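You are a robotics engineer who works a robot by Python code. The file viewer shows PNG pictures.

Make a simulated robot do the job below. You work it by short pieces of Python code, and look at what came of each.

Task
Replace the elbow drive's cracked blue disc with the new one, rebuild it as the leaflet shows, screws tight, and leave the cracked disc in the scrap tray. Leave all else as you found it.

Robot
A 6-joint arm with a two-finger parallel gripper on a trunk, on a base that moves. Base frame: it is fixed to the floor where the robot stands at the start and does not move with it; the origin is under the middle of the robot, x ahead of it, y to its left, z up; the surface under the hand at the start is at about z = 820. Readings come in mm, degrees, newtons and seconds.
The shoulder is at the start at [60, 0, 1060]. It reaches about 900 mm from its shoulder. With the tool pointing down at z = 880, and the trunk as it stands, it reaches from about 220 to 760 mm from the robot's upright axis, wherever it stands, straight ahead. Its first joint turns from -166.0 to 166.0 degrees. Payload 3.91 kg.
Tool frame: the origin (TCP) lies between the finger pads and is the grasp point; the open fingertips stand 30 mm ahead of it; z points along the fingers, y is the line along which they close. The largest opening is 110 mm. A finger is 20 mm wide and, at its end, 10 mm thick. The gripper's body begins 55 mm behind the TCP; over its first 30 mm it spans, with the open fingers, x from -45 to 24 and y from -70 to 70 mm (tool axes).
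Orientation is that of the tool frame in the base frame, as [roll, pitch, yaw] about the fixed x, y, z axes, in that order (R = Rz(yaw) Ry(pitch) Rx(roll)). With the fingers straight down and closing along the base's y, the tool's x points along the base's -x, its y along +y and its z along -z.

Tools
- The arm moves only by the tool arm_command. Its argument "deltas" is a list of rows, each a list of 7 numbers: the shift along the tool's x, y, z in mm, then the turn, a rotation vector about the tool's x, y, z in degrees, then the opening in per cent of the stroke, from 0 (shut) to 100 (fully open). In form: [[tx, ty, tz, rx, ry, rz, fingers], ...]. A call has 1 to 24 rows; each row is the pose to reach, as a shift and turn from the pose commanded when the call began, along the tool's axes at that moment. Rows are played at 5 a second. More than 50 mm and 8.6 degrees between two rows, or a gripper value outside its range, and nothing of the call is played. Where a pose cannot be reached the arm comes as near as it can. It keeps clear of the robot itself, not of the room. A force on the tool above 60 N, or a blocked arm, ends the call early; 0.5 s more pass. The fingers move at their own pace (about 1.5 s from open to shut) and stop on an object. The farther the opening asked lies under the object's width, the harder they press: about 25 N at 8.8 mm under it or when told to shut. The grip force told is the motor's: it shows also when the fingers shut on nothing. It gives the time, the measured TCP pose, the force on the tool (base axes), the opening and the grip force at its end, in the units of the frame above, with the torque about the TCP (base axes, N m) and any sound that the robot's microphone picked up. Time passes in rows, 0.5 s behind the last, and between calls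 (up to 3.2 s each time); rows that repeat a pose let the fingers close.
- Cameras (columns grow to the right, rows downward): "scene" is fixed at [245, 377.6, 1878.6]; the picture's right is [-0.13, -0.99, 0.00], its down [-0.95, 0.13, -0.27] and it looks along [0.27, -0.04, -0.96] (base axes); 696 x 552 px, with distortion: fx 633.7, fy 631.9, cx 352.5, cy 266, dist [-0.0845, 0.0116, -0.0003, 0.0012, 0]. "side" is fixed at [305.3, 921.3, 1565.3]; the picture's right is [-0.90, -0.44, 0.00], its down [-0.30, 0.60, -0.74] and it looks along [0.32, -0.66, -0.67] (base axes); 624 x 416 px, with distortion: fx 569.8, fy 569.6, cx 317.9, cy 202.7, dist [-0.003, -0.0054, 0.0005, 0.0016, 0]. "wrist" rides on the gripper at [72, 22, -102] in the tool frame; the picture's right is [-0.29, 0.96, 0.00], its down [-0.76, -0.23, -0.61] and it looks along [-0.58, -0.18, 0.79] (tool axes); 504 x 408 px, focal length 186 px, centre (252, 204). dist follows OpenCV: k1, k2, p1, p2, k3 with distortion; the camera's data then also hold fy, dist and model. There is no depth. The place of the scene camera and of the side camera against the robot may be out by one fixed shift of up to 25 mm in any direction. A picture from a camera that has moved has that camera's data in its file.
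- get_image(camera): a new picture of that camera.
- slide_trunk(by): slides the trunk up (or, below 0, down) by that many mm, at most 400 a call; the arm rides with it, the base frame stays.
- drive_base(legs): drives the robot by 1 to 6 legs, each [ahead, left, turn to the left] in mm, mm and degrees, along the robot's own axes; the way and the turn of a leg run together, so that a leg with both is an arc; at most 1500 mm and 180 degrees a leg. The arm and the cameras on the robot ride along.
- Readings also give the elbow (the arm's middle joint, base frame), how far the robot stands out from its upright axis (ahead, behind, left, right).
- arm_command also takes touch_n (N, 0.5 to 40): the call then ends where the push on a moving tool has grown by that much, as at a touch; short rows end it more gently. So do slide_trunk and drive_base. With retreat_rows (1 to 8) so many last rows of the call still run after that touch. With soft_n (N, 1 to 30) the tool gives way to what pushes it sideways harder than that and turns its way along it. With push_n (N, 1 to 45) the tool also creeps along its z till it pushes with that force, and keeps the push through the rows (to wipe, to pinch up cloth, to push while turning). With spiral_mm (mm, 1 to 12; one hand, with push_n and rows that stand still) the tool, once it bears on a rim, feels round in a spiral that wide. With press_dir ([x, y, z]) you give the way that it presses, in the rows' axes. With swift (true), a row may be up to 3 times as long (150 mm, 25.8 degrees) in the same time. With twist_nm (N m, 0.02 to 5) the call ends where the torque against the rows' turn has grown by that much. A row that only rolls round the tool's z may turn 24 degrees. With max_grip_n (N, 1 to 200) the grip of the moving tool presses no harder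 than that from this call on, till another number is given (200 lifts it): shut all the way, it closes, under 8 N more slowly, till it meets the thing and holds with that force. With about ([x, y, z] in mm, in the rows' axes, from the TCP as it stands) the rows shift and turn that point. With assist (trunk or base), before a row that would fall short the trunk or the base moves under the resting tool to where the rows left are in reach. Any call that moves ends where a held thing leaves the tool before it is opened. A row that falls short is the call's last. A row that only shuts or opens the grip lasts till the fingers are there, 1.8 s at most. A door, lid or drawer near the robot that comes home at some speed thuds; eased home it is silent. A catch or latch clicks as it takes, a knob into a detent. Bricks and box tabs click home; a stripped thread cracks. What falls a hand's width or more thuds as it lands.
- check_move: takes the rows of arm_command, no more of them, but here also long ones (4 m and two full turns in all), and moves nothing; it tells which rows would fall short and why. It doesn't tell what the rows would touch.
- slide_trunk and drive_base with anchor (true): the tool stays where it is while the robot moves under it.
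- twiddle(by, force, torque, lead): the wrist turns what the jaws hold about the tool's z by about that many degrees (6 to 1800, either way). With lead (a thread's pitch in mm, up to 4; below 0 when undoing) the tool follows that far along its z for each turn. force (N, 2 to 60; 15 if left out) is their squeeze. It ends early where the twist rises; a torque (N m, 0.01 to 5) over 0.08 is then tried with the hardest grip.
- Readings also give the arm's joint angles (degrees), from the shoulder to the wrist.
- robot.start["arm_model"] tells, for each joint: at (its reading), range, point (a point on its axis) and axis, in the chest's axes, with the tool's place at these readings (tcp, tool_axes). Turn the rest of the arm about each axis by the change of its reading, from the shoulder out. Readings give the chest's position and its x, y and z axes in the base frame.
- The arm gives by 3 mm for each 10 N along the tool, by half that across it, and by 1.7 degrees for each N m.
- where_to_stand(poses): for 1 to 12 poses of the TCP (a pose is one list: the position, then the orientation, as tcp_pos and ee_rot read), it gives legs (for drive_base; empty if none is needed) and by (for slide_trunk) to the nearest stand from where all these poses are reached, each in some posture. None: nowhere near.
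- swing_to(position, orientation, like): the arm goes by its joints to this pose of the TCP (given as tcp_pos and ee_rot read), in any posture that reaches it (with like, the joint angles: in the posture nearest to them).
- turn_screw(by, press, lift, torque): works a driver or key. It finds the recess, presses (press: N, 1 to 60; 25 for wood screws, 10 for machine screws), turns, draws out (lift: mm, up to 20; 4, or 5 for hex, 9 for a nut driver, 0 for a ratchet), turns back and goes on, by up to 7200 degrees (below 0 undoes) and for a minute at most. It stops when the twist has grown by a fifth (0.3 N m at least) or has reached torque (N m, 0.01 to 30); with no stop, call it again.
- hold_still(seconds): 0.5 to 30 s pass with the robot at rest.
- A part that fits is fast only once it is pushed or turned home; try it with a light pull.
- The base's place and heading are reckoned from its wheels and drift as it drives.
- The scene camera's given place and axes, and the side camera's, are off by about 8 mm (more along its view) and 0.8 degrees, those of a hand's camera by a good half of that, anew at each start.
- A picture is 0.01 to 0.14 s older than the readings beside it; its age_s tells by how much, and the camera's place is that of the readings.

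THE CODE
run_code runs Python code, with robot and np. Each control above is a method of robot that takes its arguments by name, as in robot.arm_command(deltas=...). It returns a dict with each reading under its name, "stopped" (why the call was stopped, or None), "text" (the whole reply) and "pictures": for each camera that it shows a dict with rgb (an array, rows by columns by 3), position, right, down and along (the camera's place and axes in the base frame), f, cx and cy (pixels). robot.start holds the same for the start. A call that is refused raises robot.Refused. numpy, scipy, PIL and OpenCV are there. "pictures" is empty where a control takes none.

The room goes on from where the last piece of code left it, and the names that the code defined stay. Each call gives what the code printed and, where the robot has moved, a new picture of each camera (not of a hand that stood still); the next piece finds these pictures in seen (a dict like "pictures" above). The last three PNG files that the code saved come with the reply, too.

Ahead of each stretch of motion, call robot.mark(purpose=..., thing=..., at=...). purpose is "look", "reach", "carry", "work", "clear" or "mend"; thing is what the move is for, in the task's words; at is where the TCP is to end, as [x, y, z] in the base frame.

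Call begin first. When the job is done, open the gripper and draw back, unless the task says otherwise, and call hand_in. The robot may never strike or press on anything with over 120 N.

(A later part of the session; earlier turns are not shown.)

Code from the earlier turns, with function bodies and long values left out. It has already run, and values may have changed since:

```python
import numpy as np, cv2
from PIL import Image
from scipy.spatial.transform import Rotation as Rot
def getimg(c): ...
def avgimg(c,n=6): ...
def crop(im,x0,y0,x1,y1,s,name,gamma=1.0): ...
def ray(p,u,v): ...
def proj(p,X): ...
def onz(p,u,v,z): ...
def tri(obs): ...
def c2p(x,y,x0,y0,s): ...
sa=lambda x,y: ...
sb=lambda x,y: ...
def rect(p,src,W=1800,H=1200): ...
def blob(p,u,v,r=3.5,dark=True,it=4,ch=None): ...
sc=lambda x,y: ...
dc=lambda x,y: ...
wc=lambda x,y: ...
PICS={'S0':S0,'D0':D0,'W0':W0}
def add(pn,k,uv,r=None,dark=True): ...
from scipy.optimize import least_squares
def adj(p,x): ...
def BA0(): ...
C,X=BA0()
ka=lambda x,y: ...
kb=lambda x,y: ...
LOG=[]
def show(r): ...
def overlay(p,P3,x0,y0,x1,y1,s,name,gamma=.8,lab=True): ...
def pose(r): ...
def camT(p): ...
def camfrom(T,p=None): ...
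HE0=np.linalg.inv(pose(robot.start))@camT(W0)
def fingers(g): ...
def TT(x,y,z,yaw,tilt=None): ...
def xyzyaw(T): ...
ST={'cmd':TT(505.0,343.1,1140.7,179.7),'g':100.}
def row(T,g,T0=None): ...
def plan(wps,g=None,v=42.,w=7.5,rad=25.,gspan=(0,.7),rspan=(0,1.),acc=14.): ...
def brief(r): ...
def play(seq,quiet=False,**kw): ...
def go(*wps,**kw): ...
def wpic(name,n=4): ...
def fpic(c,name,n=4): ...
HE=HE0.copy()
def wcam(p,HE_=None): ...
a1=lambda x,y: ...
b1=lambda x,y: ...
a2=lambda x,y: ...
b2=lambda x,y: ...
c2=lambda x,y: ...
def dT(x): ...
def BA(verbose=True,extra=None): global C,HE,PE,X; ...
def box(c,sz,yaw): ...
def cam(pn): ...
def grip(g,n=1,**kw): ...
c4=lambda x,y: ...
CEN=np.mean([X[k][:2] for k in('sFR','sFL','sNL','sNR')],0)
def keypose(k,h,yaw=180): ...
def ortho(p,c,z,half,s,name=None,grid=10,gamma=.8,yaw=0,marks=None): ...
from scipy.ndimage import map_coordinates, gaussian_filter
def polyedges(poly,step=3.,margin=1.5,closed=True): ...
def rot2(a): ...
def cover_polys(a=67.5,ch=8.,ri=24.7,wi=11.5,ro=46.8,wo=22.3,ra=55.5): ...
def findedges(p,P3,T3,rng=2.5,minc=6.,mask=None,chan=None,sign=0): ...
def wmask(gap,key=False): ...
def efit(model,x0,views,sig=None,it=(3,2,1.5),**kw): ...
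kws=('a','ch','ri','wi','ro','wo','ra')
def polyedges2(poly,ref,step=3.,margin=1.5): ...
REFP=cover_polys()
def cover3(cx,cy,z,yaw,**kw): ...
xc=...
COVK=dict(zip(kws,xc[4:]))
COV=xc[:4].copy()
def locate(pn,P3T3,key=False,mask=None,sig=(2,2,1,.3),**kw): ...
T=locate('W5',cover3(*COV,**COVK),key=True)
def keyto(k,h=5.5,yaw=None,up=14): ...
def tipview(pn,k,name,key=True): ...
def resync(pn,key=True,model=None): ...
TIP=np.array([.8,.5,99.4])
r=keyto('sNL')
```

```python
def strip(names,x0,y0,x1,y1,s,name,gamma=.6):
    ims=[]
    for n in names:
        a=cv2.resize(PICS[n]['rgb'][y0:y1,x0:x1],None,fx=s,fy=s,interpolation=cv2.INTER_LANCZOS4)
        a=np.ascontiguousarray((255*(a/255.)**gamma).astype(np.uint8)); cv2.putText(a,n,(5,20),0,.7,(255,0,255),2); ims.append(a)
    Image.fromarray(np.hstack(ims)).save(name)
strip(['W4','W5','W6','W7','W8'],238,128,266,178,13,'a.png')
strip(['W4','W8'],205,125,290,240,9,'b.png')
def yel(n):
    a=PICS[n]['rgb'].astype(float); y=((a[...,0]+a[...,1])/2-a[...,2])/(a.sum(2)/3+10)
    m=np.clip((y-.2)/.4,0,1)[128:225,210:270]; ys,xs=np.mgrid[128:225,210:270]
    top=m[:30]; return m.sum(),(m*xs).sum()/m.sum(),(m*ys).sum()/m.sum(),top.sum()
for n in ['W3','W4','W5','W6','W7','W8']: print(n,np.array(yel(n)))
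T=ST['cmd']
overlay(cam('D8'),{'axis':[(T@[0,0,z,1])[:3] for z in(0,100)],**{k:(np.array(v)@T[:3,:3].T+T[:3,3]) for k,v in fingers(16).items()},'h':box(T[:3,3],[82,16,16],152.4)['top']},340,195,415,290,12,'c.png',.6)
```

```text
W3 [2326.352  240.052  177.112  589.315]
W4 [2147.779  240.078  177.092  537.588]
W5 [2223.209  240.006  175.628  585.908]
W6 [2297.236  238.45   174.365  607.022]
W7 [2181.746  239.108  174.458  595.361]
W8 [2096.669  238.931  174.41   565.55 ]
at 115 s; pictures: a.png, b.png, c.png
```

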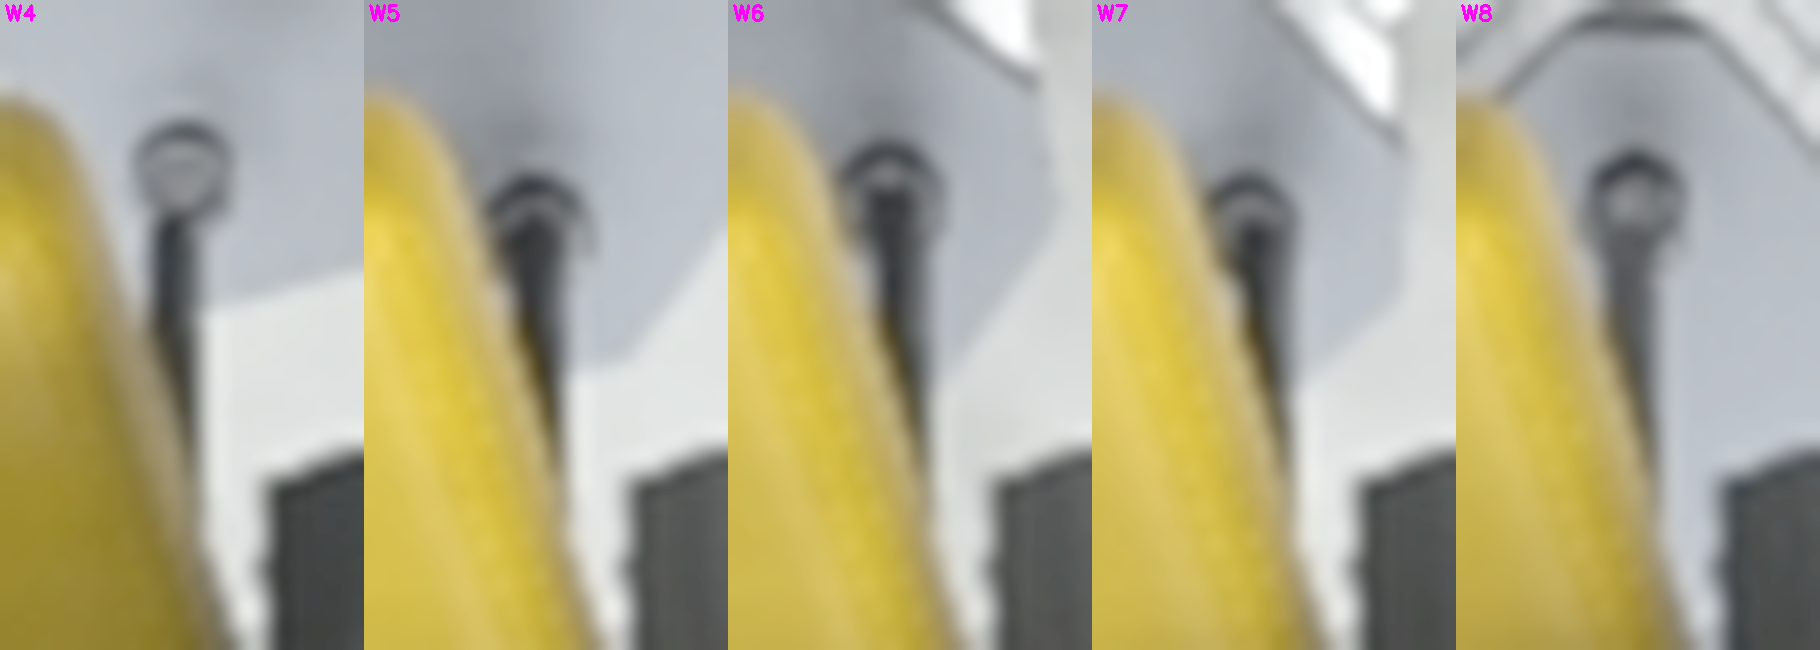

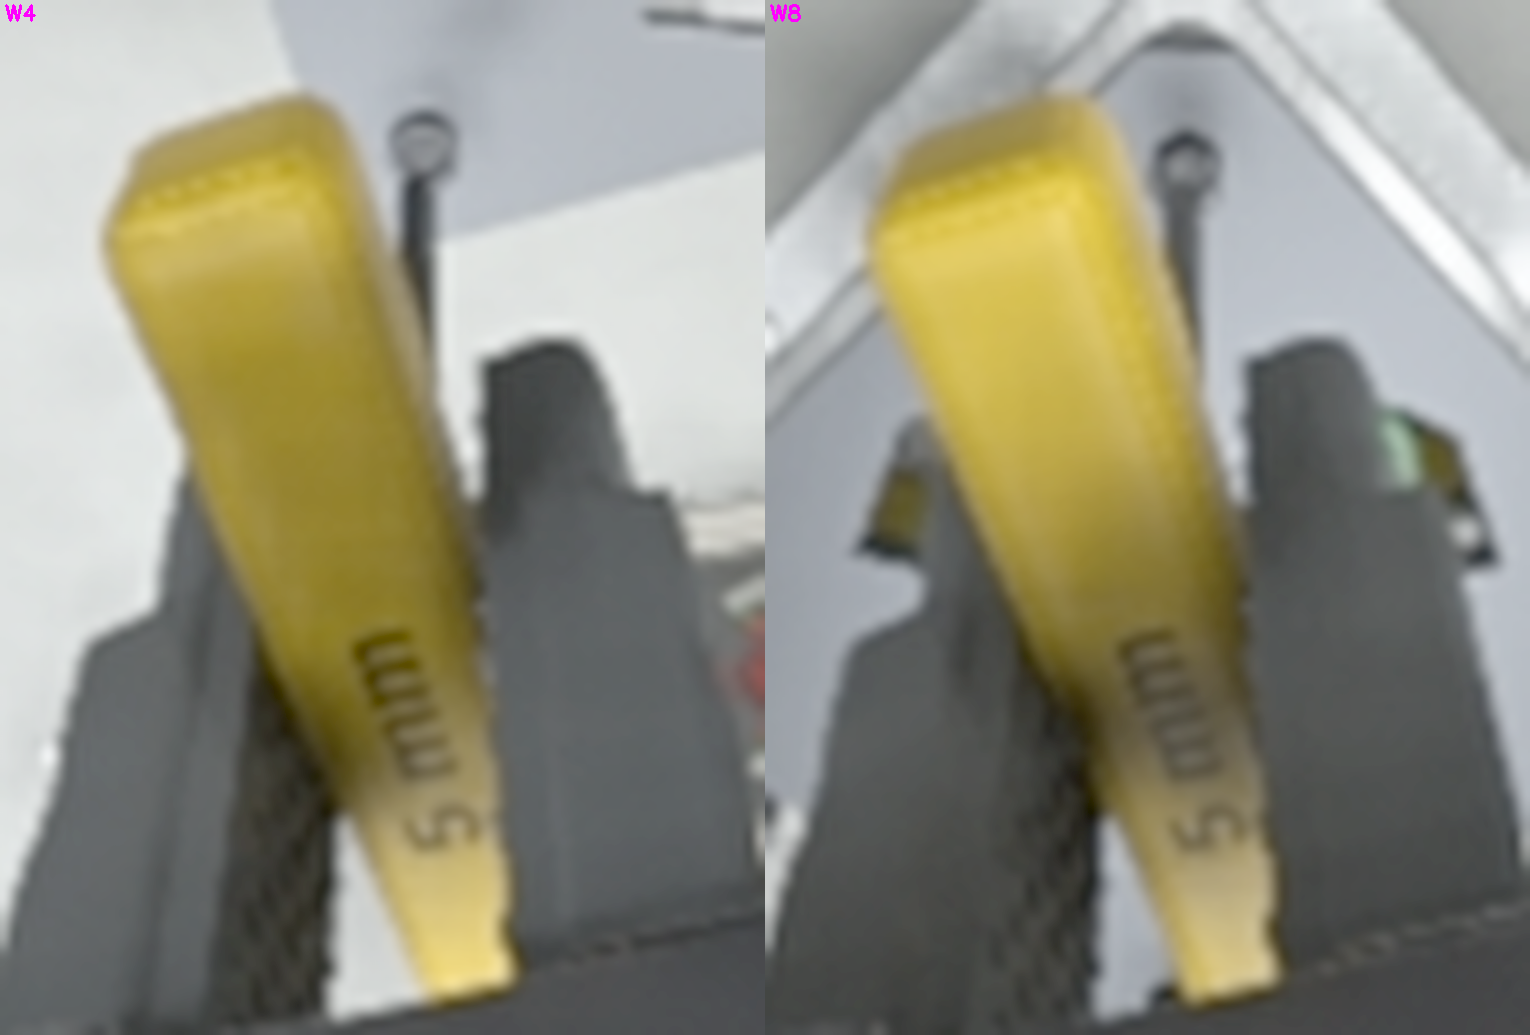

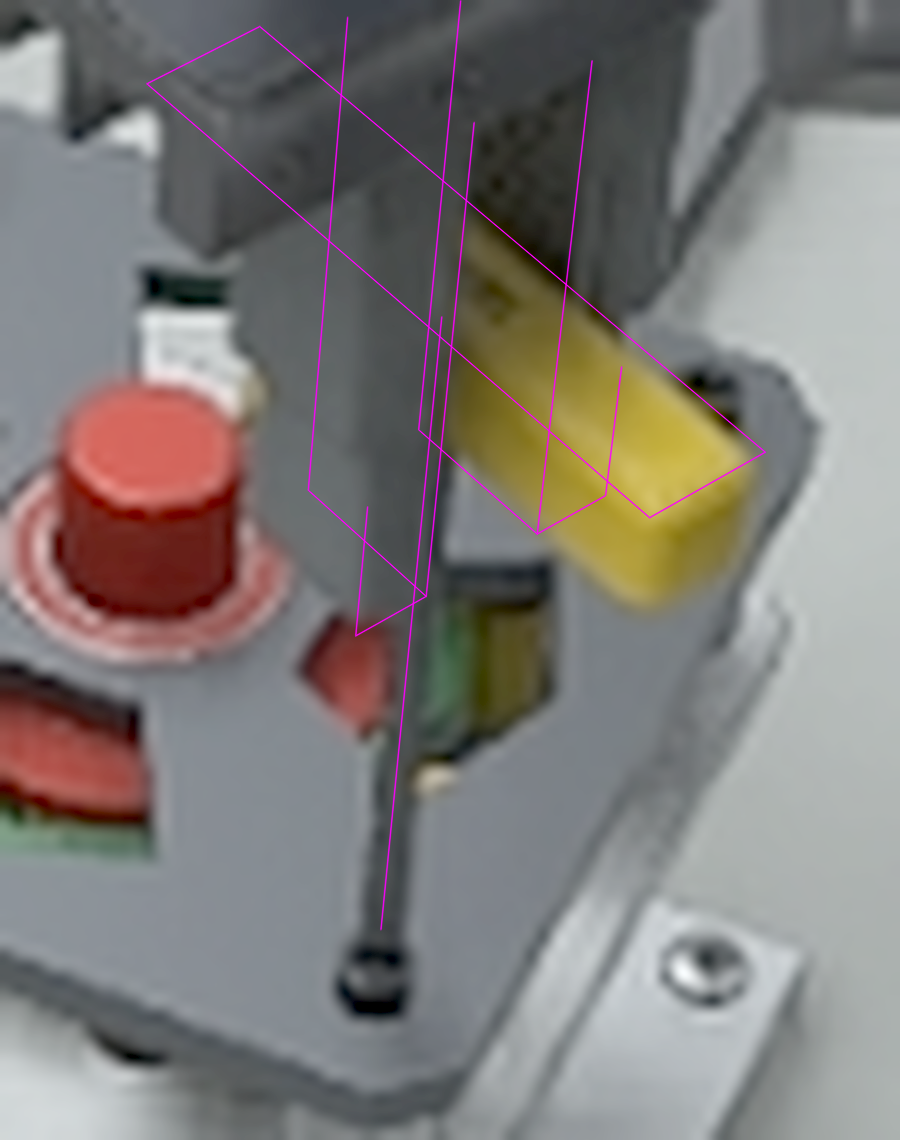

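```python
def circ(c,r,a0=0,a1=360,n=48):
    a=np.radians(np.linspace(a0,a1,n)); 
    return np.c_[c[0]+r*np.cos(a),c[1]+r*np.sin(a),np.full(n,c[2],float)],np.c_[-np.sin(a),np.cos(a),np.zeros(n)]
def head_in_tool(pn,k,zb=942.0,zt=None,half=75,name=None):
    p=PICS[pn]; T=p['cmd'].copy()
    zs=[T[2,3],p['read'][2,3],(camT(p)@np.linalg.inv(HE0))[2,3]-.4]
    T[2,3]=np.mean(zs) if zt is None else zt
    q=camfrom(T@HE,p); d=q['position'][:2]-X[k][:2]; a=np.degrees(np.arctan2(d[1],d[0]))
    best=None
    g=p['rgb'].astype(float).mean(2)
    for dx in np.arange(-4,4.1,.5):
        for dy in np.arange(-4,4.1,.5):
            c=[X[k][0]+dx,X[k][1]+dy,zb]; i_=proj(q,circ(c,4.,a-half,a+half,15)[0]); o_=proj(q,circ(c,6.,a-half,a+half,15)[0])
            s_=(map_coordinates(g,o_.T[::-1],order=1)-map_coordinates(g,i_.T[::-1],order=1)).mean()
            if best is None or s_>best[0]: best=(s_,c)
    x=efit(lambda x:circ([x[0],x[1],zb],5.,a-half,a+half,21),best[1][:2],[(q,None)],it=(1.,.8))
    pt=(np.linalg.inv(T)@np.r_[x,947.4,1])[:3]
    print(pn,k,'head in tool',pt,'z used',round(T[2,3],2))
    if name:
        uv=proj(q,X[k])[0].round().astype(int)
        overlay(q,{'b':circ([*x,zb],5)[0],'t':circ([*x,zb+6],5)[0]},uv[0]-15,uv[1]-15,uv[0]+15,uv[1]+15,16,name,.6)
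    return pt
for pn,k in [('W4','sFR'),('W5','sFR'),('W6','sFL'),('W7','sFL'),('W8','sNL')]:
    pt=head_in_tool(pn,k,name={'W5':'a.png','W6':'b.png','W8':'c.png'}.get(pn))
hc=camfrom(HE)
for xx in (0,.5,1,1.5): print(xx,(proj(hc,[[xx,0,99.4],[xx,1,99.4]])-[238,128]+.5)*13-.5)
```

```text
efit n [21] med px 0.04
W4 sFR head in tool [ -1.528   0.25  117.272] z used 1064.67
  efit n [21] med px 0.04
W5 sFR head in tool [ -0.88   -0.593 101.285] z used 1048.68
  efit n [21] med px 0.04
W6 sFL head in tool [  1.319  -0.947 104.017] z used 1051.42
  efit n [21] med px 0.08
W7 sFL head in tool [ -0.795  -2.167 102.612] z used 1050.01
  efit n [21] med px 0.02
W8 sNL head in tool [ -0.253   0.425 104.261] z used 1051.66
0 [[174.396 249.588]
 [185.686 246.163]]
0.5 [[172.633 244.04 ]
 [183.938 240.605]]
1 [[170.865 238.476]
 [182.184 235.032]]
1.5 [[169.092 232.897]
 [180.426 229.442]]
at 115 s; pictures: a.png, b.png, c.png
```

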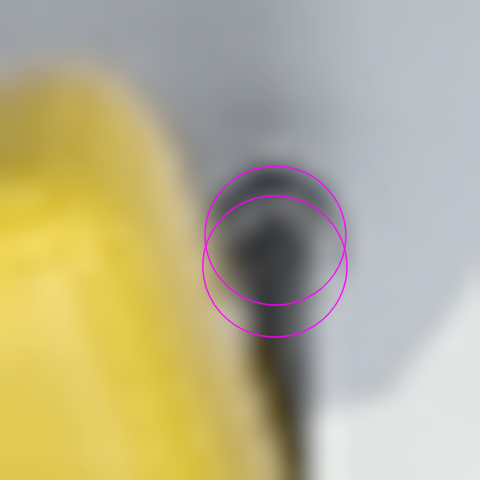

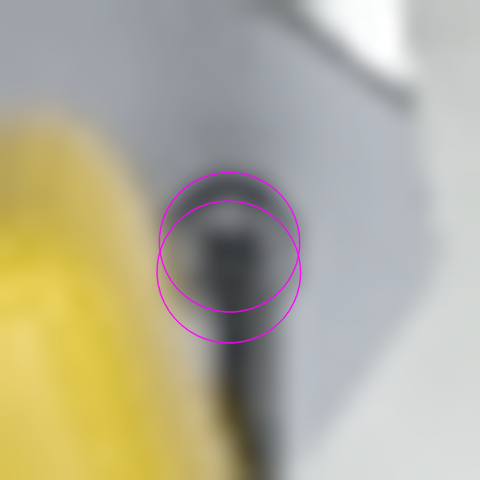

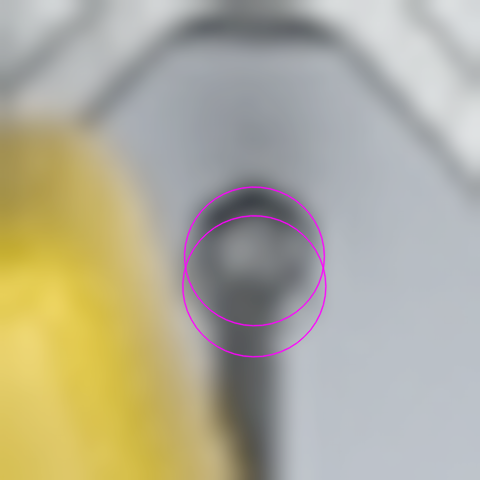

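```python
r=robot.turn_screw(by=-180,press=10,lift=5); brief(r)
resync('W9'); head_in_tool('W9','sNL',zb=942.4)
```

```text
t: 159.6 | tcp_pos: [480.0, 420.2, 1049.0] | ee_rot: [-179.8, -0.1, -47.5] | force: [-0.5, 0.1, -0.9] | wrist_torque: [0.08, -0.06, 0.0] | finger_gap: 15.2 | finger_force: 24.6 | turned: -179.0 | stopped: None
W9 cmd [ 480.     420.2   1049.     312.5      0.061   -0.215] 
  read-cmd [0. 0. 0. 0. 0. 0.] cam-cmd [-0.815 -0.569  0.599 -0.145  0.052 -0.03 ]
  efit n [240] med px 0.15
  located W9 offset [-1.159 -1.171  0.269  0.003]
  now [ 478.841  419.029 1049.269  312.431    0.088   -0.23 ]
  efit n [21] med px 0.04
W9 sNL head in tool [ -0.656  -0.673 101.669] z used 1049.07
at 160 s; pictures: scene, wrist, side
```

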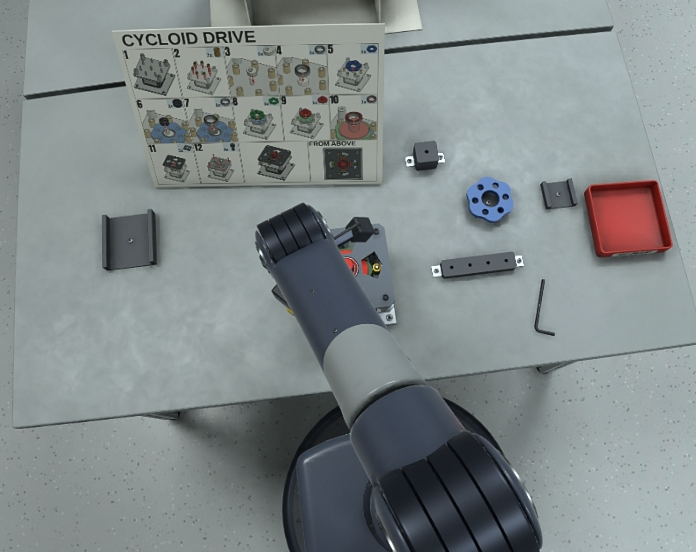

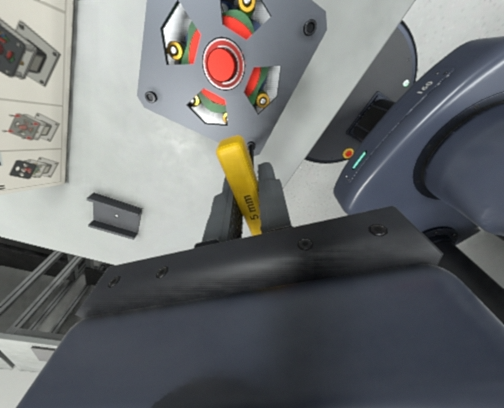

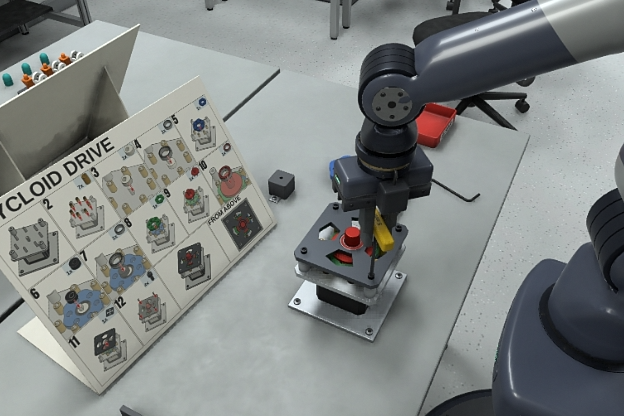

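```python
TIP=np.array([0.2,0.1,99.4]); HREF=np.array([-.65,-.2])
NP=[10]
def nxt(c='W'):
    NP[0]+=1; return '%s%d'%(c,NP[0])
def shift(d,n=2,**kw):
    T=ST['cmd'].copy(); T[:3,3]+=np.array(d,float); return play([(T,ST['g'])]*1,**kw)
def aim(k,zb=942.0,tol=.9):
    for i in range(2):
        pn=nxt(); wpic(pn); pt=head_in_tool(pn,k,zb=zb,name='a.png'); e=pt[:2]-HREF
        if np.linalg.norm(e)<tol: return True
        if np.linalg.norm(e)>4: return False
        shift(ST['cmd'][:3,:2]@e)
    pn=nxt(); wpic(pn); pt=head_in_tool(pn,k,zb=zb,name='a.png')
    return np.linalg.norm(pt[:2]-HREF)<1.2
robot.mark(purpose='work',thing='loosen the near right cover screw',at=list(keypose('sNR',0,150)[:3,3]))
r=keyto('sNR',yaw=150)
if aim('sNR'):
    r=robot.turn_screw(by=-180,press=10,lift=5); brief(r)
    pn=nxt(); resync(pn); head_in_tool(pn,'sNR',zb=942.4)
```

```text
t: 165.0 | tcp_pos: [477.7, 313.1, 1052.8] | ee_rot: [-180.0, 0.0, 151.9] | force: [0.8, 0.2, -0.8] | wrist_torque: [0.02, 0.02, -0.01] | finger_gap: 15.2 | finger_force: 25.1 | stopped: None
t: 165.4 | tcp_pos: [479.2, 312.8, 1050.8] | ee_rot: [179.9, 0.0, 149.9] | force: [0.3, -0.3, -0.6] | wrist_torque: [-0.03, -0.01, 0.0] | finger_gap: 15.2 | finger_force: 24.4 | stopped: None
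W11 cmd [ 477.703  311.912 1052.3    150.       0.      -0.   ] 
  read-cmd [ 1.497  0.888 -1.5   -0.1    0.087 -0.05 ] cam-cmd [-0.645 -0.076 -0.925 -0.361 -0.05  -0.029]
  efit n [21] med px 0.05
W11 sNR head in tool [  0.189  -0.924 103.958] z used 1051.36
t: 166.0 | tcp_pos: [475.0, 312.7, 1050.9] | ee_rot: [179.9, 0.0, 149.9] | force: [0.1, 0.4, -1.0] | wrist_torque: [0.0, 0.0, -0.02] | finger_gap: 15.2 | finger_force: 25.5 | stopped: None
W12 cmd [ 476.615  311.704 1052.3    150.       0.      -0.   ] 
  read-cmd [-1.615  0.996 -1.4   -0.1    0.087 -0.05 ] cam-cmd [-0.629  0.786 -1.45  -0.228  0.026  0.027]
  efit n [21] med px 0.03
W12 sNR head in tool [ -0.746  -0.033 103.817] z used 1051.22
t: 207.7 | tcp_pos: [478.1, 312.1, 1049.7] | ee_rot: [179.7, -0.1, -71.3] | force: [0.1, -0.4, -0.2] | wrist_torque: [0.03, 0.0, -0.02] | finger_gap: 15.2 | finger_force: 25.4 | turned: -179.0 | stopped: None
W13 cmd [ 478.1    312.1   1049.7    288.7     -0.191    0.252] 
  read-cmd [0. 0. 0. 0. 0. 0.] cam-cmd [ 0.139  0.036 -0.852 -0.063  0.068 -0.029]
  efit n [183] med px 0.13
  located W13 offset [-0.644  0.254 -1.272  0.113]
  now [ 477.456  312.354 1048.428  288.782   -0.157    0.238]
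  efit n [21] med px 0.03
W13 sNR head in tool [ -0.42  -0.79 101.88] z used 1049.28
at 208 s; pictures: scene, wrist, side, a.png
```

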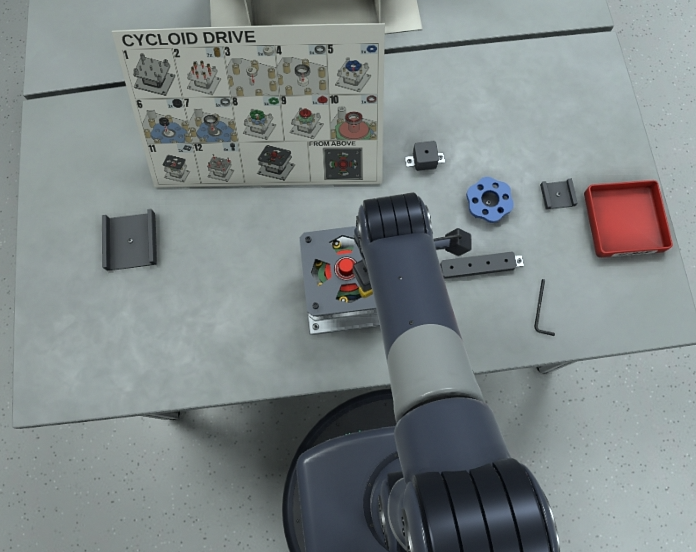

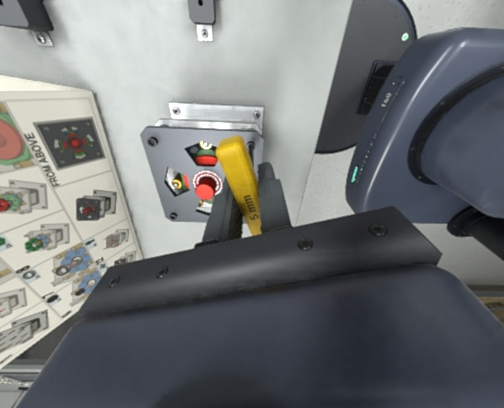

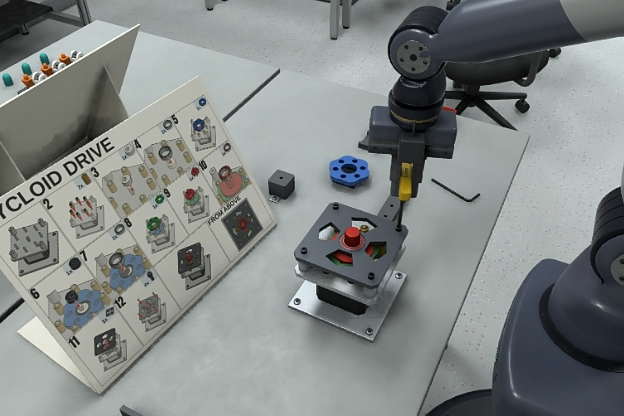

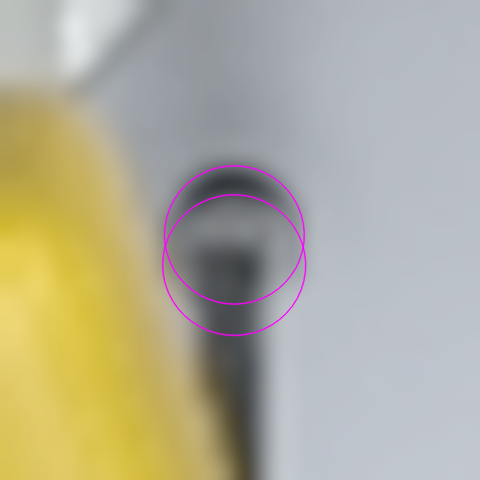

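```python
def keyto(k,h=5.5,yaw=None,up=14):
    yaw=xyzyaw(ST['cmd'])[3] if yaw is None else yaw
    Tg=keypose(k,h,yaw); a=ST['cmd'].copy(); a[2,3]=947.4+99.4+up; b=Tg.copy(); b[2,3]=a[2,3]
    return go(a,b,Tg,rad=9,acc=10,w=8.4)
robot.mark(purpose='mend',thing='loosen the far left cover screw, missed before',at=list(keypose('sFL',0,165)[:3,3]))
r=keyto('sFL',h=6,yaw=165,up=26)
if aim('sFL'):
    r=robot.turn_screw(by=-180,press=10,lift=5); brief(r)
    pn=nxt(); resync(pn); head_in_tool(pn,'sFL',zb=942.4)
```

```text
t: 211.7 | tcp_pos: [586.9, 417.9, 1053.4] | ee_rot: [-180.0, 0.1, 164.9] | force: [0.4, 0.0, -0.4] | wrist_torque: [0.0, -0.01, 0.0] | finger_gap: 15.2 | finger_force: 24.8 | stopped: None
W14 cmd [ 587.091  417.576 1052.8    165.       0.      -0.   ] 
  read-cmd [-0.191  0.324  0.6   -0.1   -0.026 -0.097] cam-cmd [ 0.935  0.193 -0.056 -0.245 -0.041 -0.194]
  efit n [21] med px 0.03
W14 sFL head in tool [  0.     -0.097 105.448] z used 1052.85
t: 245.6 | tcp_pos: [586.6, 417.9, 1048.1] | ee_rot: [179.8, 0.3, -152.5] | force: [0.8, 1.3, 0.2] | wrist_torque: [0.05, -0.12, 0.01] | finger_gap: 15.2 | finger_force: 25.2 | turned: -179.0 | stopped: None
W15 cmd [ 586.6    417.9   1048.1    207.5      0.316   -0.174] 
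  read-cmd [0. 0. 0. 0. 0. 0.] cam-cmd [-0.05  -0.325  0.491 -0.258  0.008 -0.145]
  efit n [240] med px 0.11
  located W15 offset [-0.059 -0.589  0.065 -0.008]
  now [ 586.541  417.311 1048.165  207.363    0.32    -0.246]
  efit n [21] med px 0.04
W15 sFL head in tool [ -0.411  -0.333 100.734] z used 1048.13
at 246 s; pictures: scene, wrist, side, a.png
```

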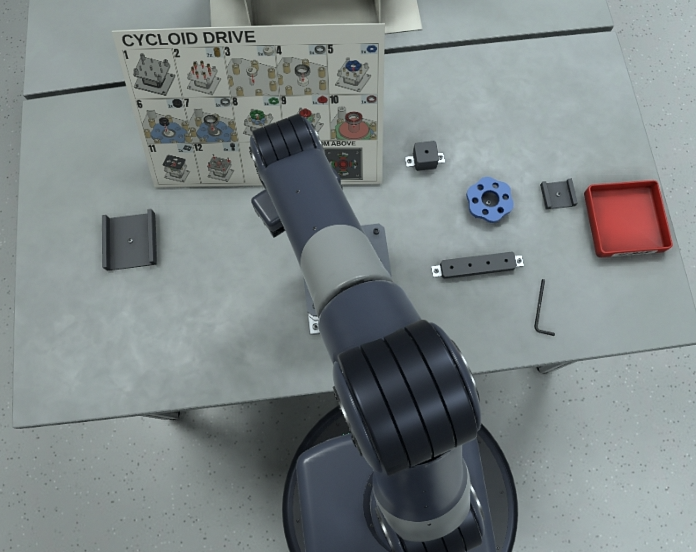

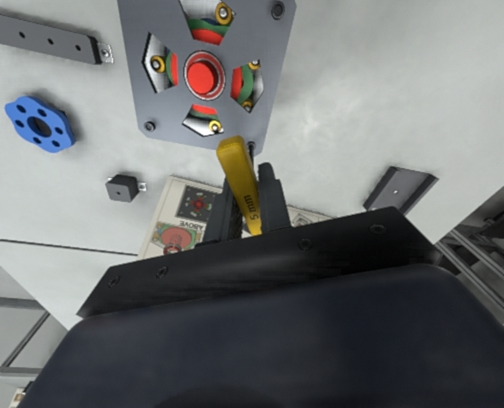

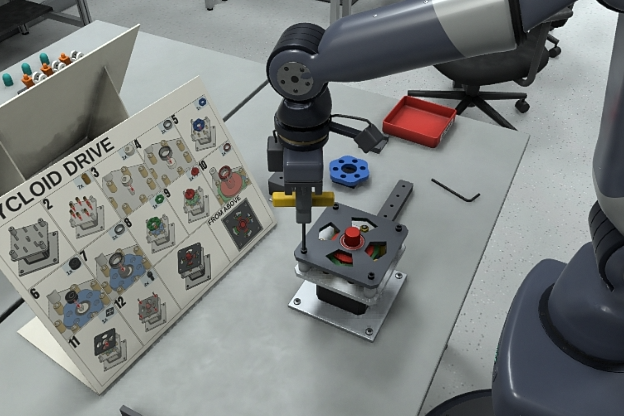

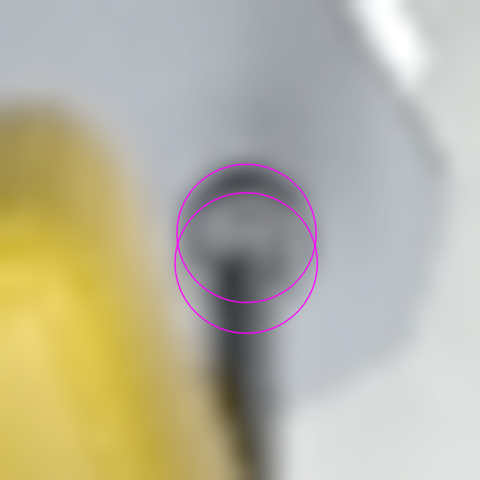

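```python
robot.mark(purpose='carry',thing='T-key back to its block',at=[754.2,191.6,921.5])
a=ST['cmd'].copy(); a[2,3]=1072
r=go(a,TT(680,260,1068,0),TT(754.2,191.6,1020,0),TT(754.2,191.6,968,269.4),rspan=(.05,.7),rad=25,acc=10)
pn=nxt(); wpic(pn); dn=nxt('D'); fpic('side',dn); print(pn,dn)
T=ST['cmd']; tip=(T@np.r_[TIP,1])[:3]
overlay(cam(pn),{'tip':tip,'h':circ(X['kh'],3.6)[0],'kb1':X['kb1']},225,100,285,170,14,'a.png',.5)
overlay(cam(dn),{'tip':tip,'h':circ(X['kh'],3.6)[0]},262,150,302,205,16,'b.png',.6)
```

```text
t: 249.2 | tcp_pos: [752.7, 190.1, 968.3] | ee_rot: [179.6, -0.2, -90.8] | force: [-0.9, 0.4, -0.6] | wrist_torque: [-0.02, 0.01, 0.05] | finger_gap: 15.2 | finger_force: 25.2 | stopped: None
W16 cmd [754.2 191.6 968.  269.4  -0.    0. ] 
  read-cmd [-1.5   -1.5    0.3   -0.2   -0.194  0.403] cam-cmd [-1.006 -1.27  -0.406 -0.23  -0.193  0.419]
W16 D17
at 249 s; pictures: scene, wrist, side, a.png, b.png
```

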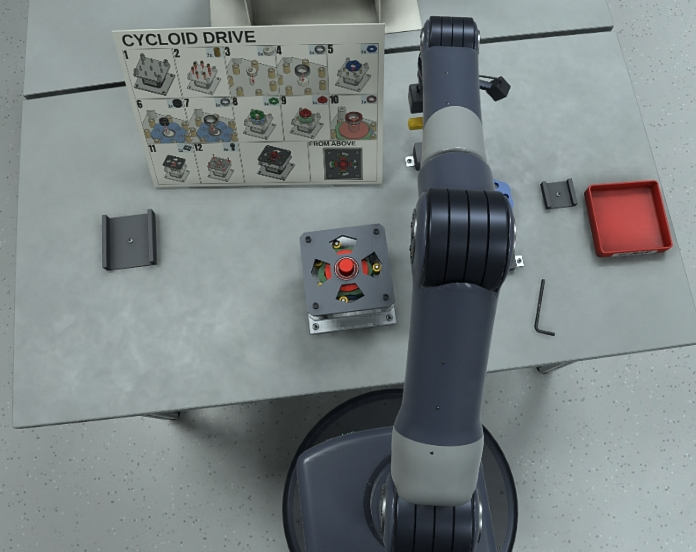

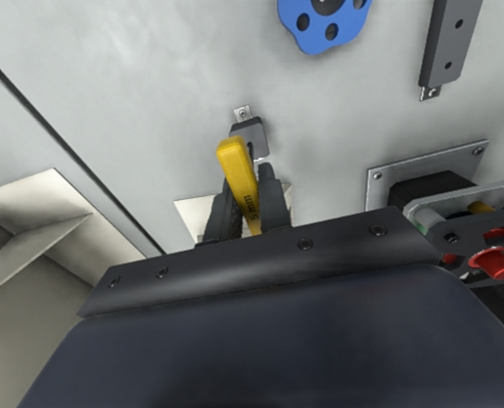

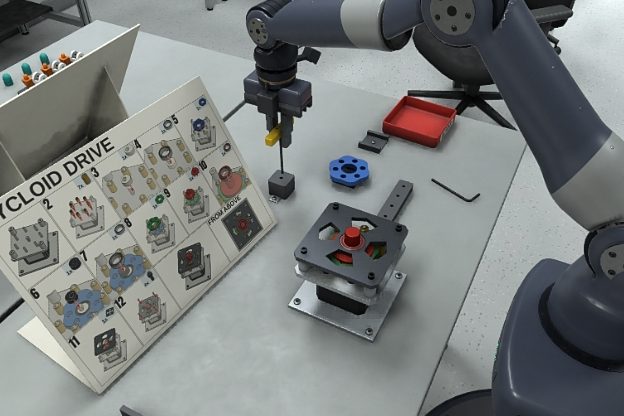

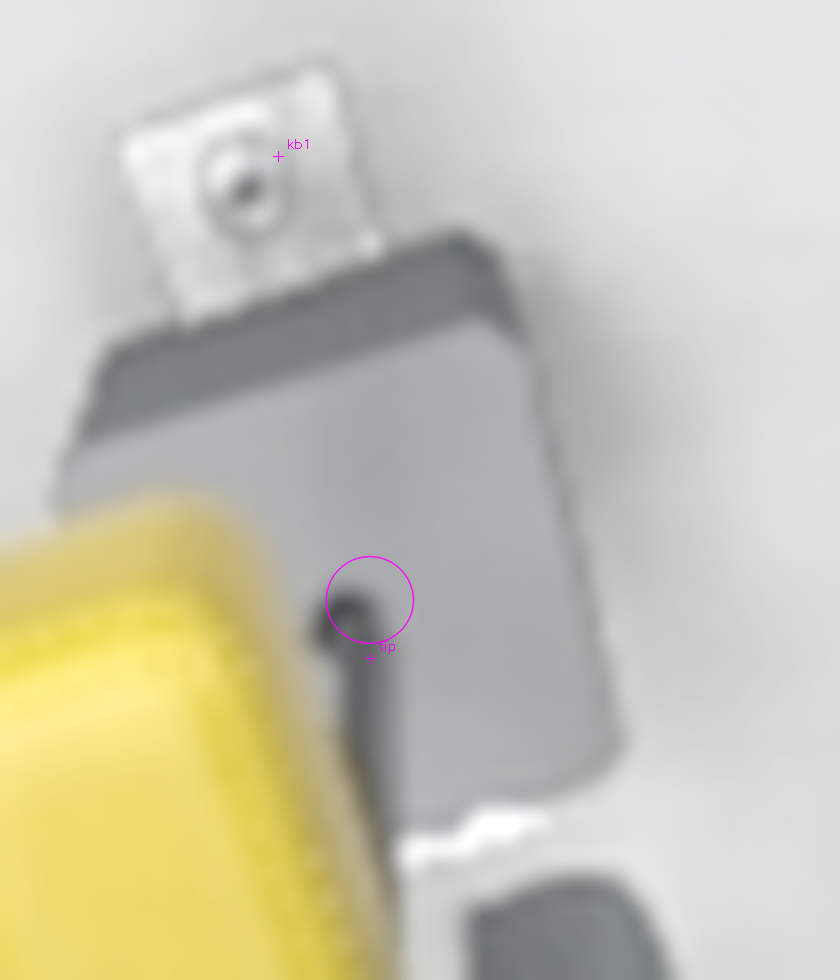

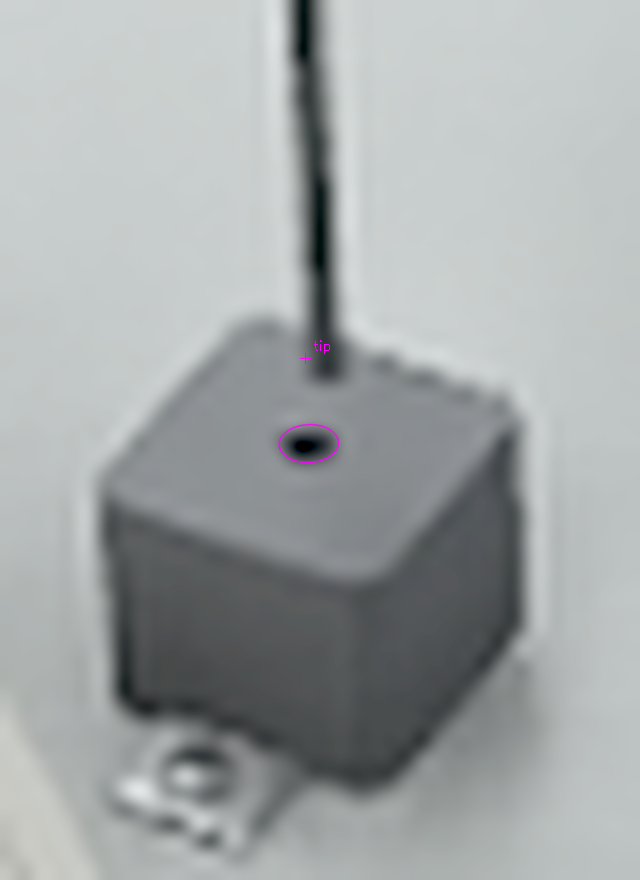

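```python
def meanpose(pn):
    p=PICS[pn]; Tc=camT(p)@np.linalg.inv(HE0); Tc[:3,:3]=Rot.from_rotvec([0,0,np.radians(.2)]).as_matrix()@Tc[:3,:3]
    T=np.eye(4); T[:3,:3]=Rot.from_matrix([p['read'][:3,:3],Tc[:3,:3]]).mean().as_matrix(); T[:3,3]=(p['read'][:3,3]+Tc[:3,3])/2; return T
def pnp(pn,obs,T0=None,sig=(1.5,1.5,.6,.05,.05,.12)):
    p=PICS[pn]; T0=meanpose(pn) if T0 is None else T0
    def mk(x):
        T=T0.copy(); T[:3,3]+=x[:3]; T[:3,:3]=Rot.from_rotvec(np.radians(x[3:])).as_matrix()@T[:3,:3]; return T
    P3=[X[k] for k,_ in obs]; uv=np.array([u for _,u in obs])
    s=least_squares(lambda x:np.r_[((proj(camfrom(mk(x)@HE),P3)-uv)/.35).ravel(),x/np.array(sig)],np.zeros(6))
    print('pnp',pn,s.x,'res',np.round(s.fun[:-6]*.35,2)); T=mk(s.x); C[pn]=camfrom(T@HE); return T
p=PICS['W16']; q=camfrom(meanpose('W16')@HE,p)
obs=[('kb1',c2p(246,186,225,100,14))]+[(k,blob(p,*proj(q,X[k])[0],r=rr)) for k,rr in[('r0',6),('r1',6.5),('n0',10),('n5',10)]]
T=pnp('W16',obs); print(xyzyaw(T)); tip=(T@np.r_[TIP,1])[:3]; print('tip',tip,'hole',X['kh'])
print(onz(cam('W16'),*c2p(347,628,225,100,14),855.5), onz(cam('D17'),*blob(PICS['D17'],*c2p(306,444,262,150,16),r=2.6),855.5))
S16=fpic('scene','S16')
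overlay(cam('W16'),{'tip':tip,'h':circ(X['kh'],3.3)[0],'kb1':X['kb1']},225,100,285,170,14,'a.png',.5)
overlay(cam('D17'),{'tip':tip,'h':circ(X['kh'],3.3)[0]},262,150,302,205,16,'b.png',.6)
```

```text
pnp W16 [-0.813  0.483 -0.602  0.002 -0.015 -0.052] res [ 0.21  0.01 -0.19  0.04 -0.07 -0.06  0.41 -0.21 -0.29  0.13]
[752.134 190.698 967.345 269.233  -0.192   0.396]
tip [751.345 190.166 867.949] hole [754.218 191.393 855.248]
[753.767 191.461 855.5  ] [753.776 192.168 855.5  ]
at 249 s; pictures: a.png, b.png
```

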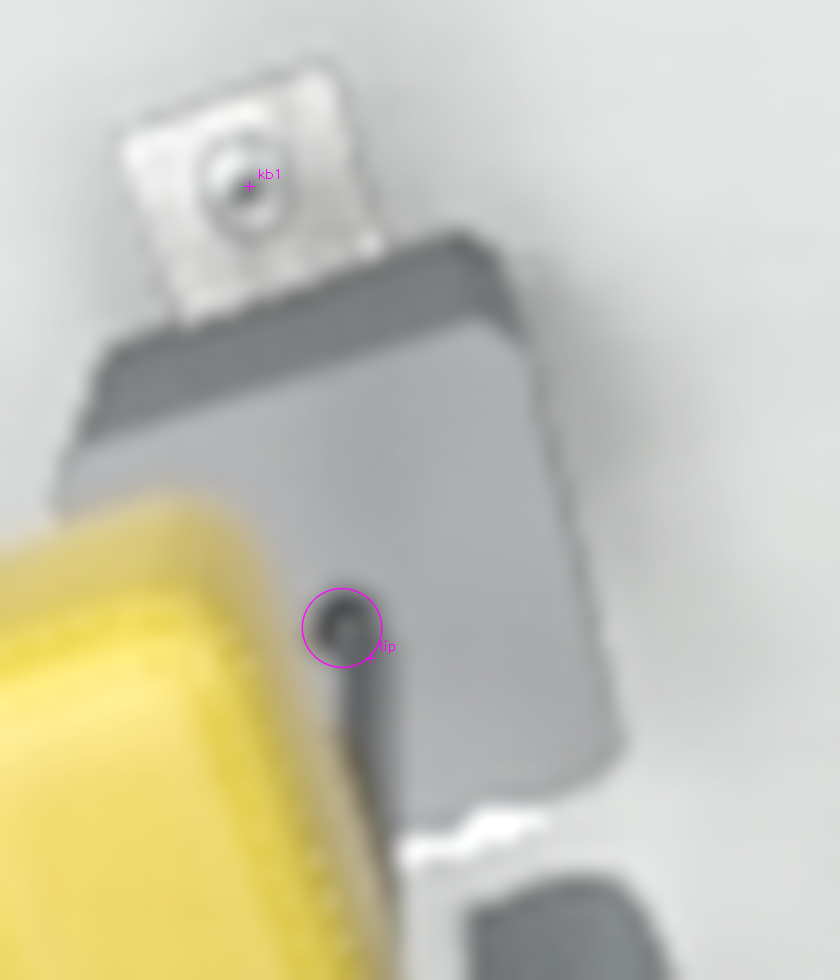

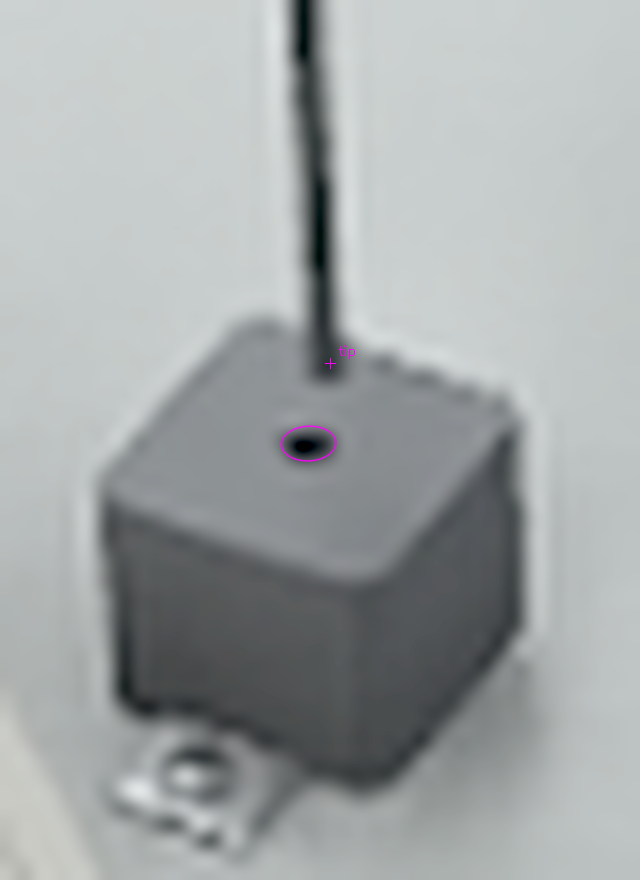

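```python
ST['cmd']=T
Ta=TT(753.8,191.7,958.5,269.4)
seq=plan([Ta],acc=4)
for z in (956,954,952,948,942,935,928,924,921.6): seq.append((TT(753.8,191.7,z,269.4),0.))
r=play(seq,touch_n=5)
pn=nxt(); wpic(pn); strip(['W3',pn],215,100,290,190,10,'a.png')
```

```text
t: 252.2 | tcp_pos: [755.3, 193.1, 920.5] | ee_rot: [179.9, 0.1, -90.6] | force: [-1.7, -0.2, 1.2] | wrist_torque: [-0.01, 0.1, -0.01] | finger_gap: 15.2 | finger_force: 25.0 | stopped: None
W18 cmd [753.8 191.7 921.6 269.4   0.    0. ] 
  read-cmd [ 1.5    1.4   -1.1    0.     0.101  0.099] cam-cmd [ 2.724  0.248  0.737 -0.266  0.218  0.091]
at 252 s; pictures: scene, wrist, side, a.png
```

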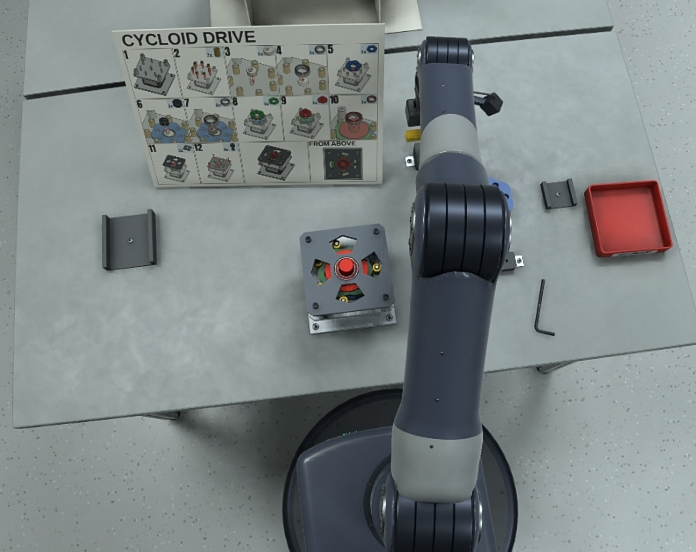

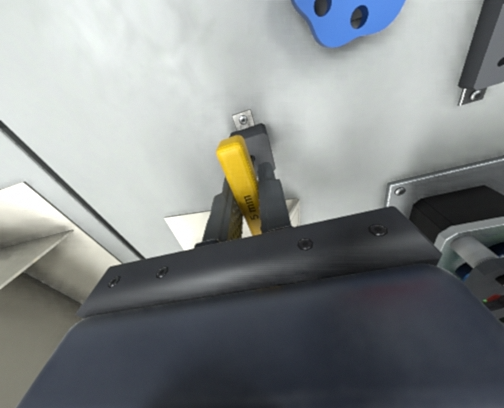

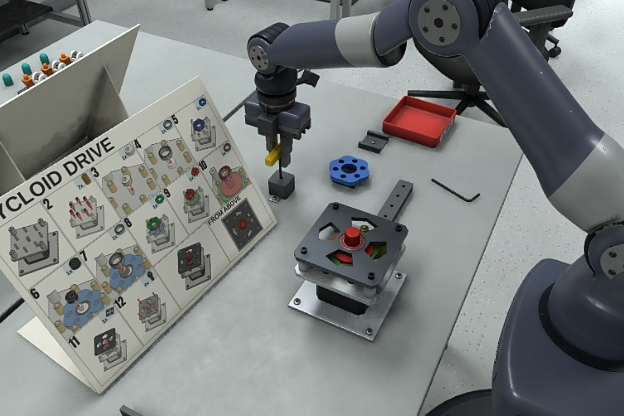

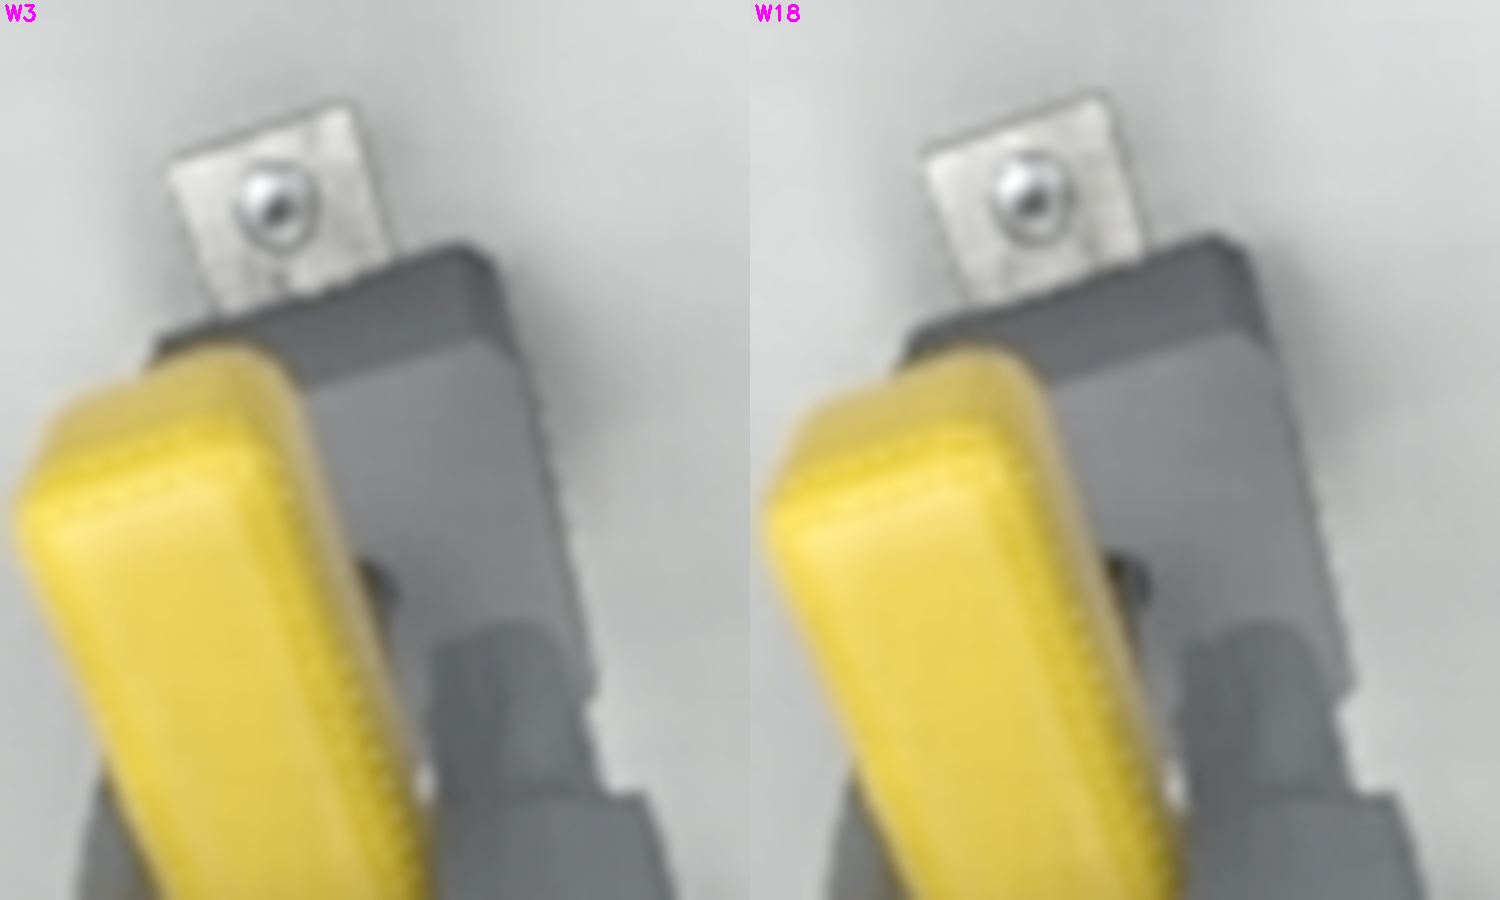

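```python
robot.mark(purpose='clear',thing='T-key',at=[754,192,975])
r=grip(26)
ST['cmd'][:3,3]+=[.6,.4,-.3]
robot.mark(purpose='reach',thing='far right cover screw',at=[584.7,310.5,973.3])
r=go(TT(754,192,1000,0),TT(660,255,1005,0),TT(584.7,310.5,1003,0),TT(584.7,310.5,986,180),g=20,gspan=(.4,.8),rspan=(.2,.9),rad=25,acc=11)
pn=nxt(); p=wpic(pn); print(pn)
p['cmd0']=p['cmd'].copy(); p['cmd'][:3,:3]=meanpose(pn)[:3,:3]
T=locate(pn,cover3(*COV,**COVK)); print(xyzyaw(T))
overlay(cam(pn),{'b':circ([*X['sFR'][:2],942.5],5)[0],'t':circ([*X['sFR'][:2],948.5],5)[0],**{'c%d'%i:np.c_[np.vstack([pl,pl[:1]])@rot2(COV[3]).T+COV[:2],np.full(len(pl)+1,COV[2])] for i,pl in enumerate(cover_polys(**COVK))}},190,60,350,230,7,'a.png',.7)
```

```text
t: 252.9 | tcp_pos: [756.4, 193.0, 919.6] | ee_rot: [179.9, 0.1, -90.6] | force: [0.0, 0.0, 1.3] | mean force: [-0.23, -0.12, 0.71] | wrist_torque: [-0.02, 0.0, 0.01] | finger_gap: 28.2 | finger_force: 0.0 | stopped: None
t: 257.2 | tcp_pos: [585.6, 311.7, 987.3] | ee_rot: [-179.9, -0.1, 179.9] | force: [0.5, -0.5, 0.2] | wrist_torque: [-0.03, 0.0, 0.02] | finger_gap: 22.4 | finger_force: 0.0 | stopped: None
W19 cmd [584.7 310.5 986.  180.    0.   -0. ] 
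  read-cmd [ 0.9  1.2  1.3 -0.1 -0.1  0.1] cam-cmd [ 1.874  0.367  0.462 -0.242 -0.185 -0.151]
W19
  efit n [226] med px 0.09
  located W19 offset [ 0.991  0.509  1.461 -0.115]
[585.691 311.009 987.461 179.814  -0.142  -0.025]
at 257 s; pictures: scene, wrist, side, a.png
```

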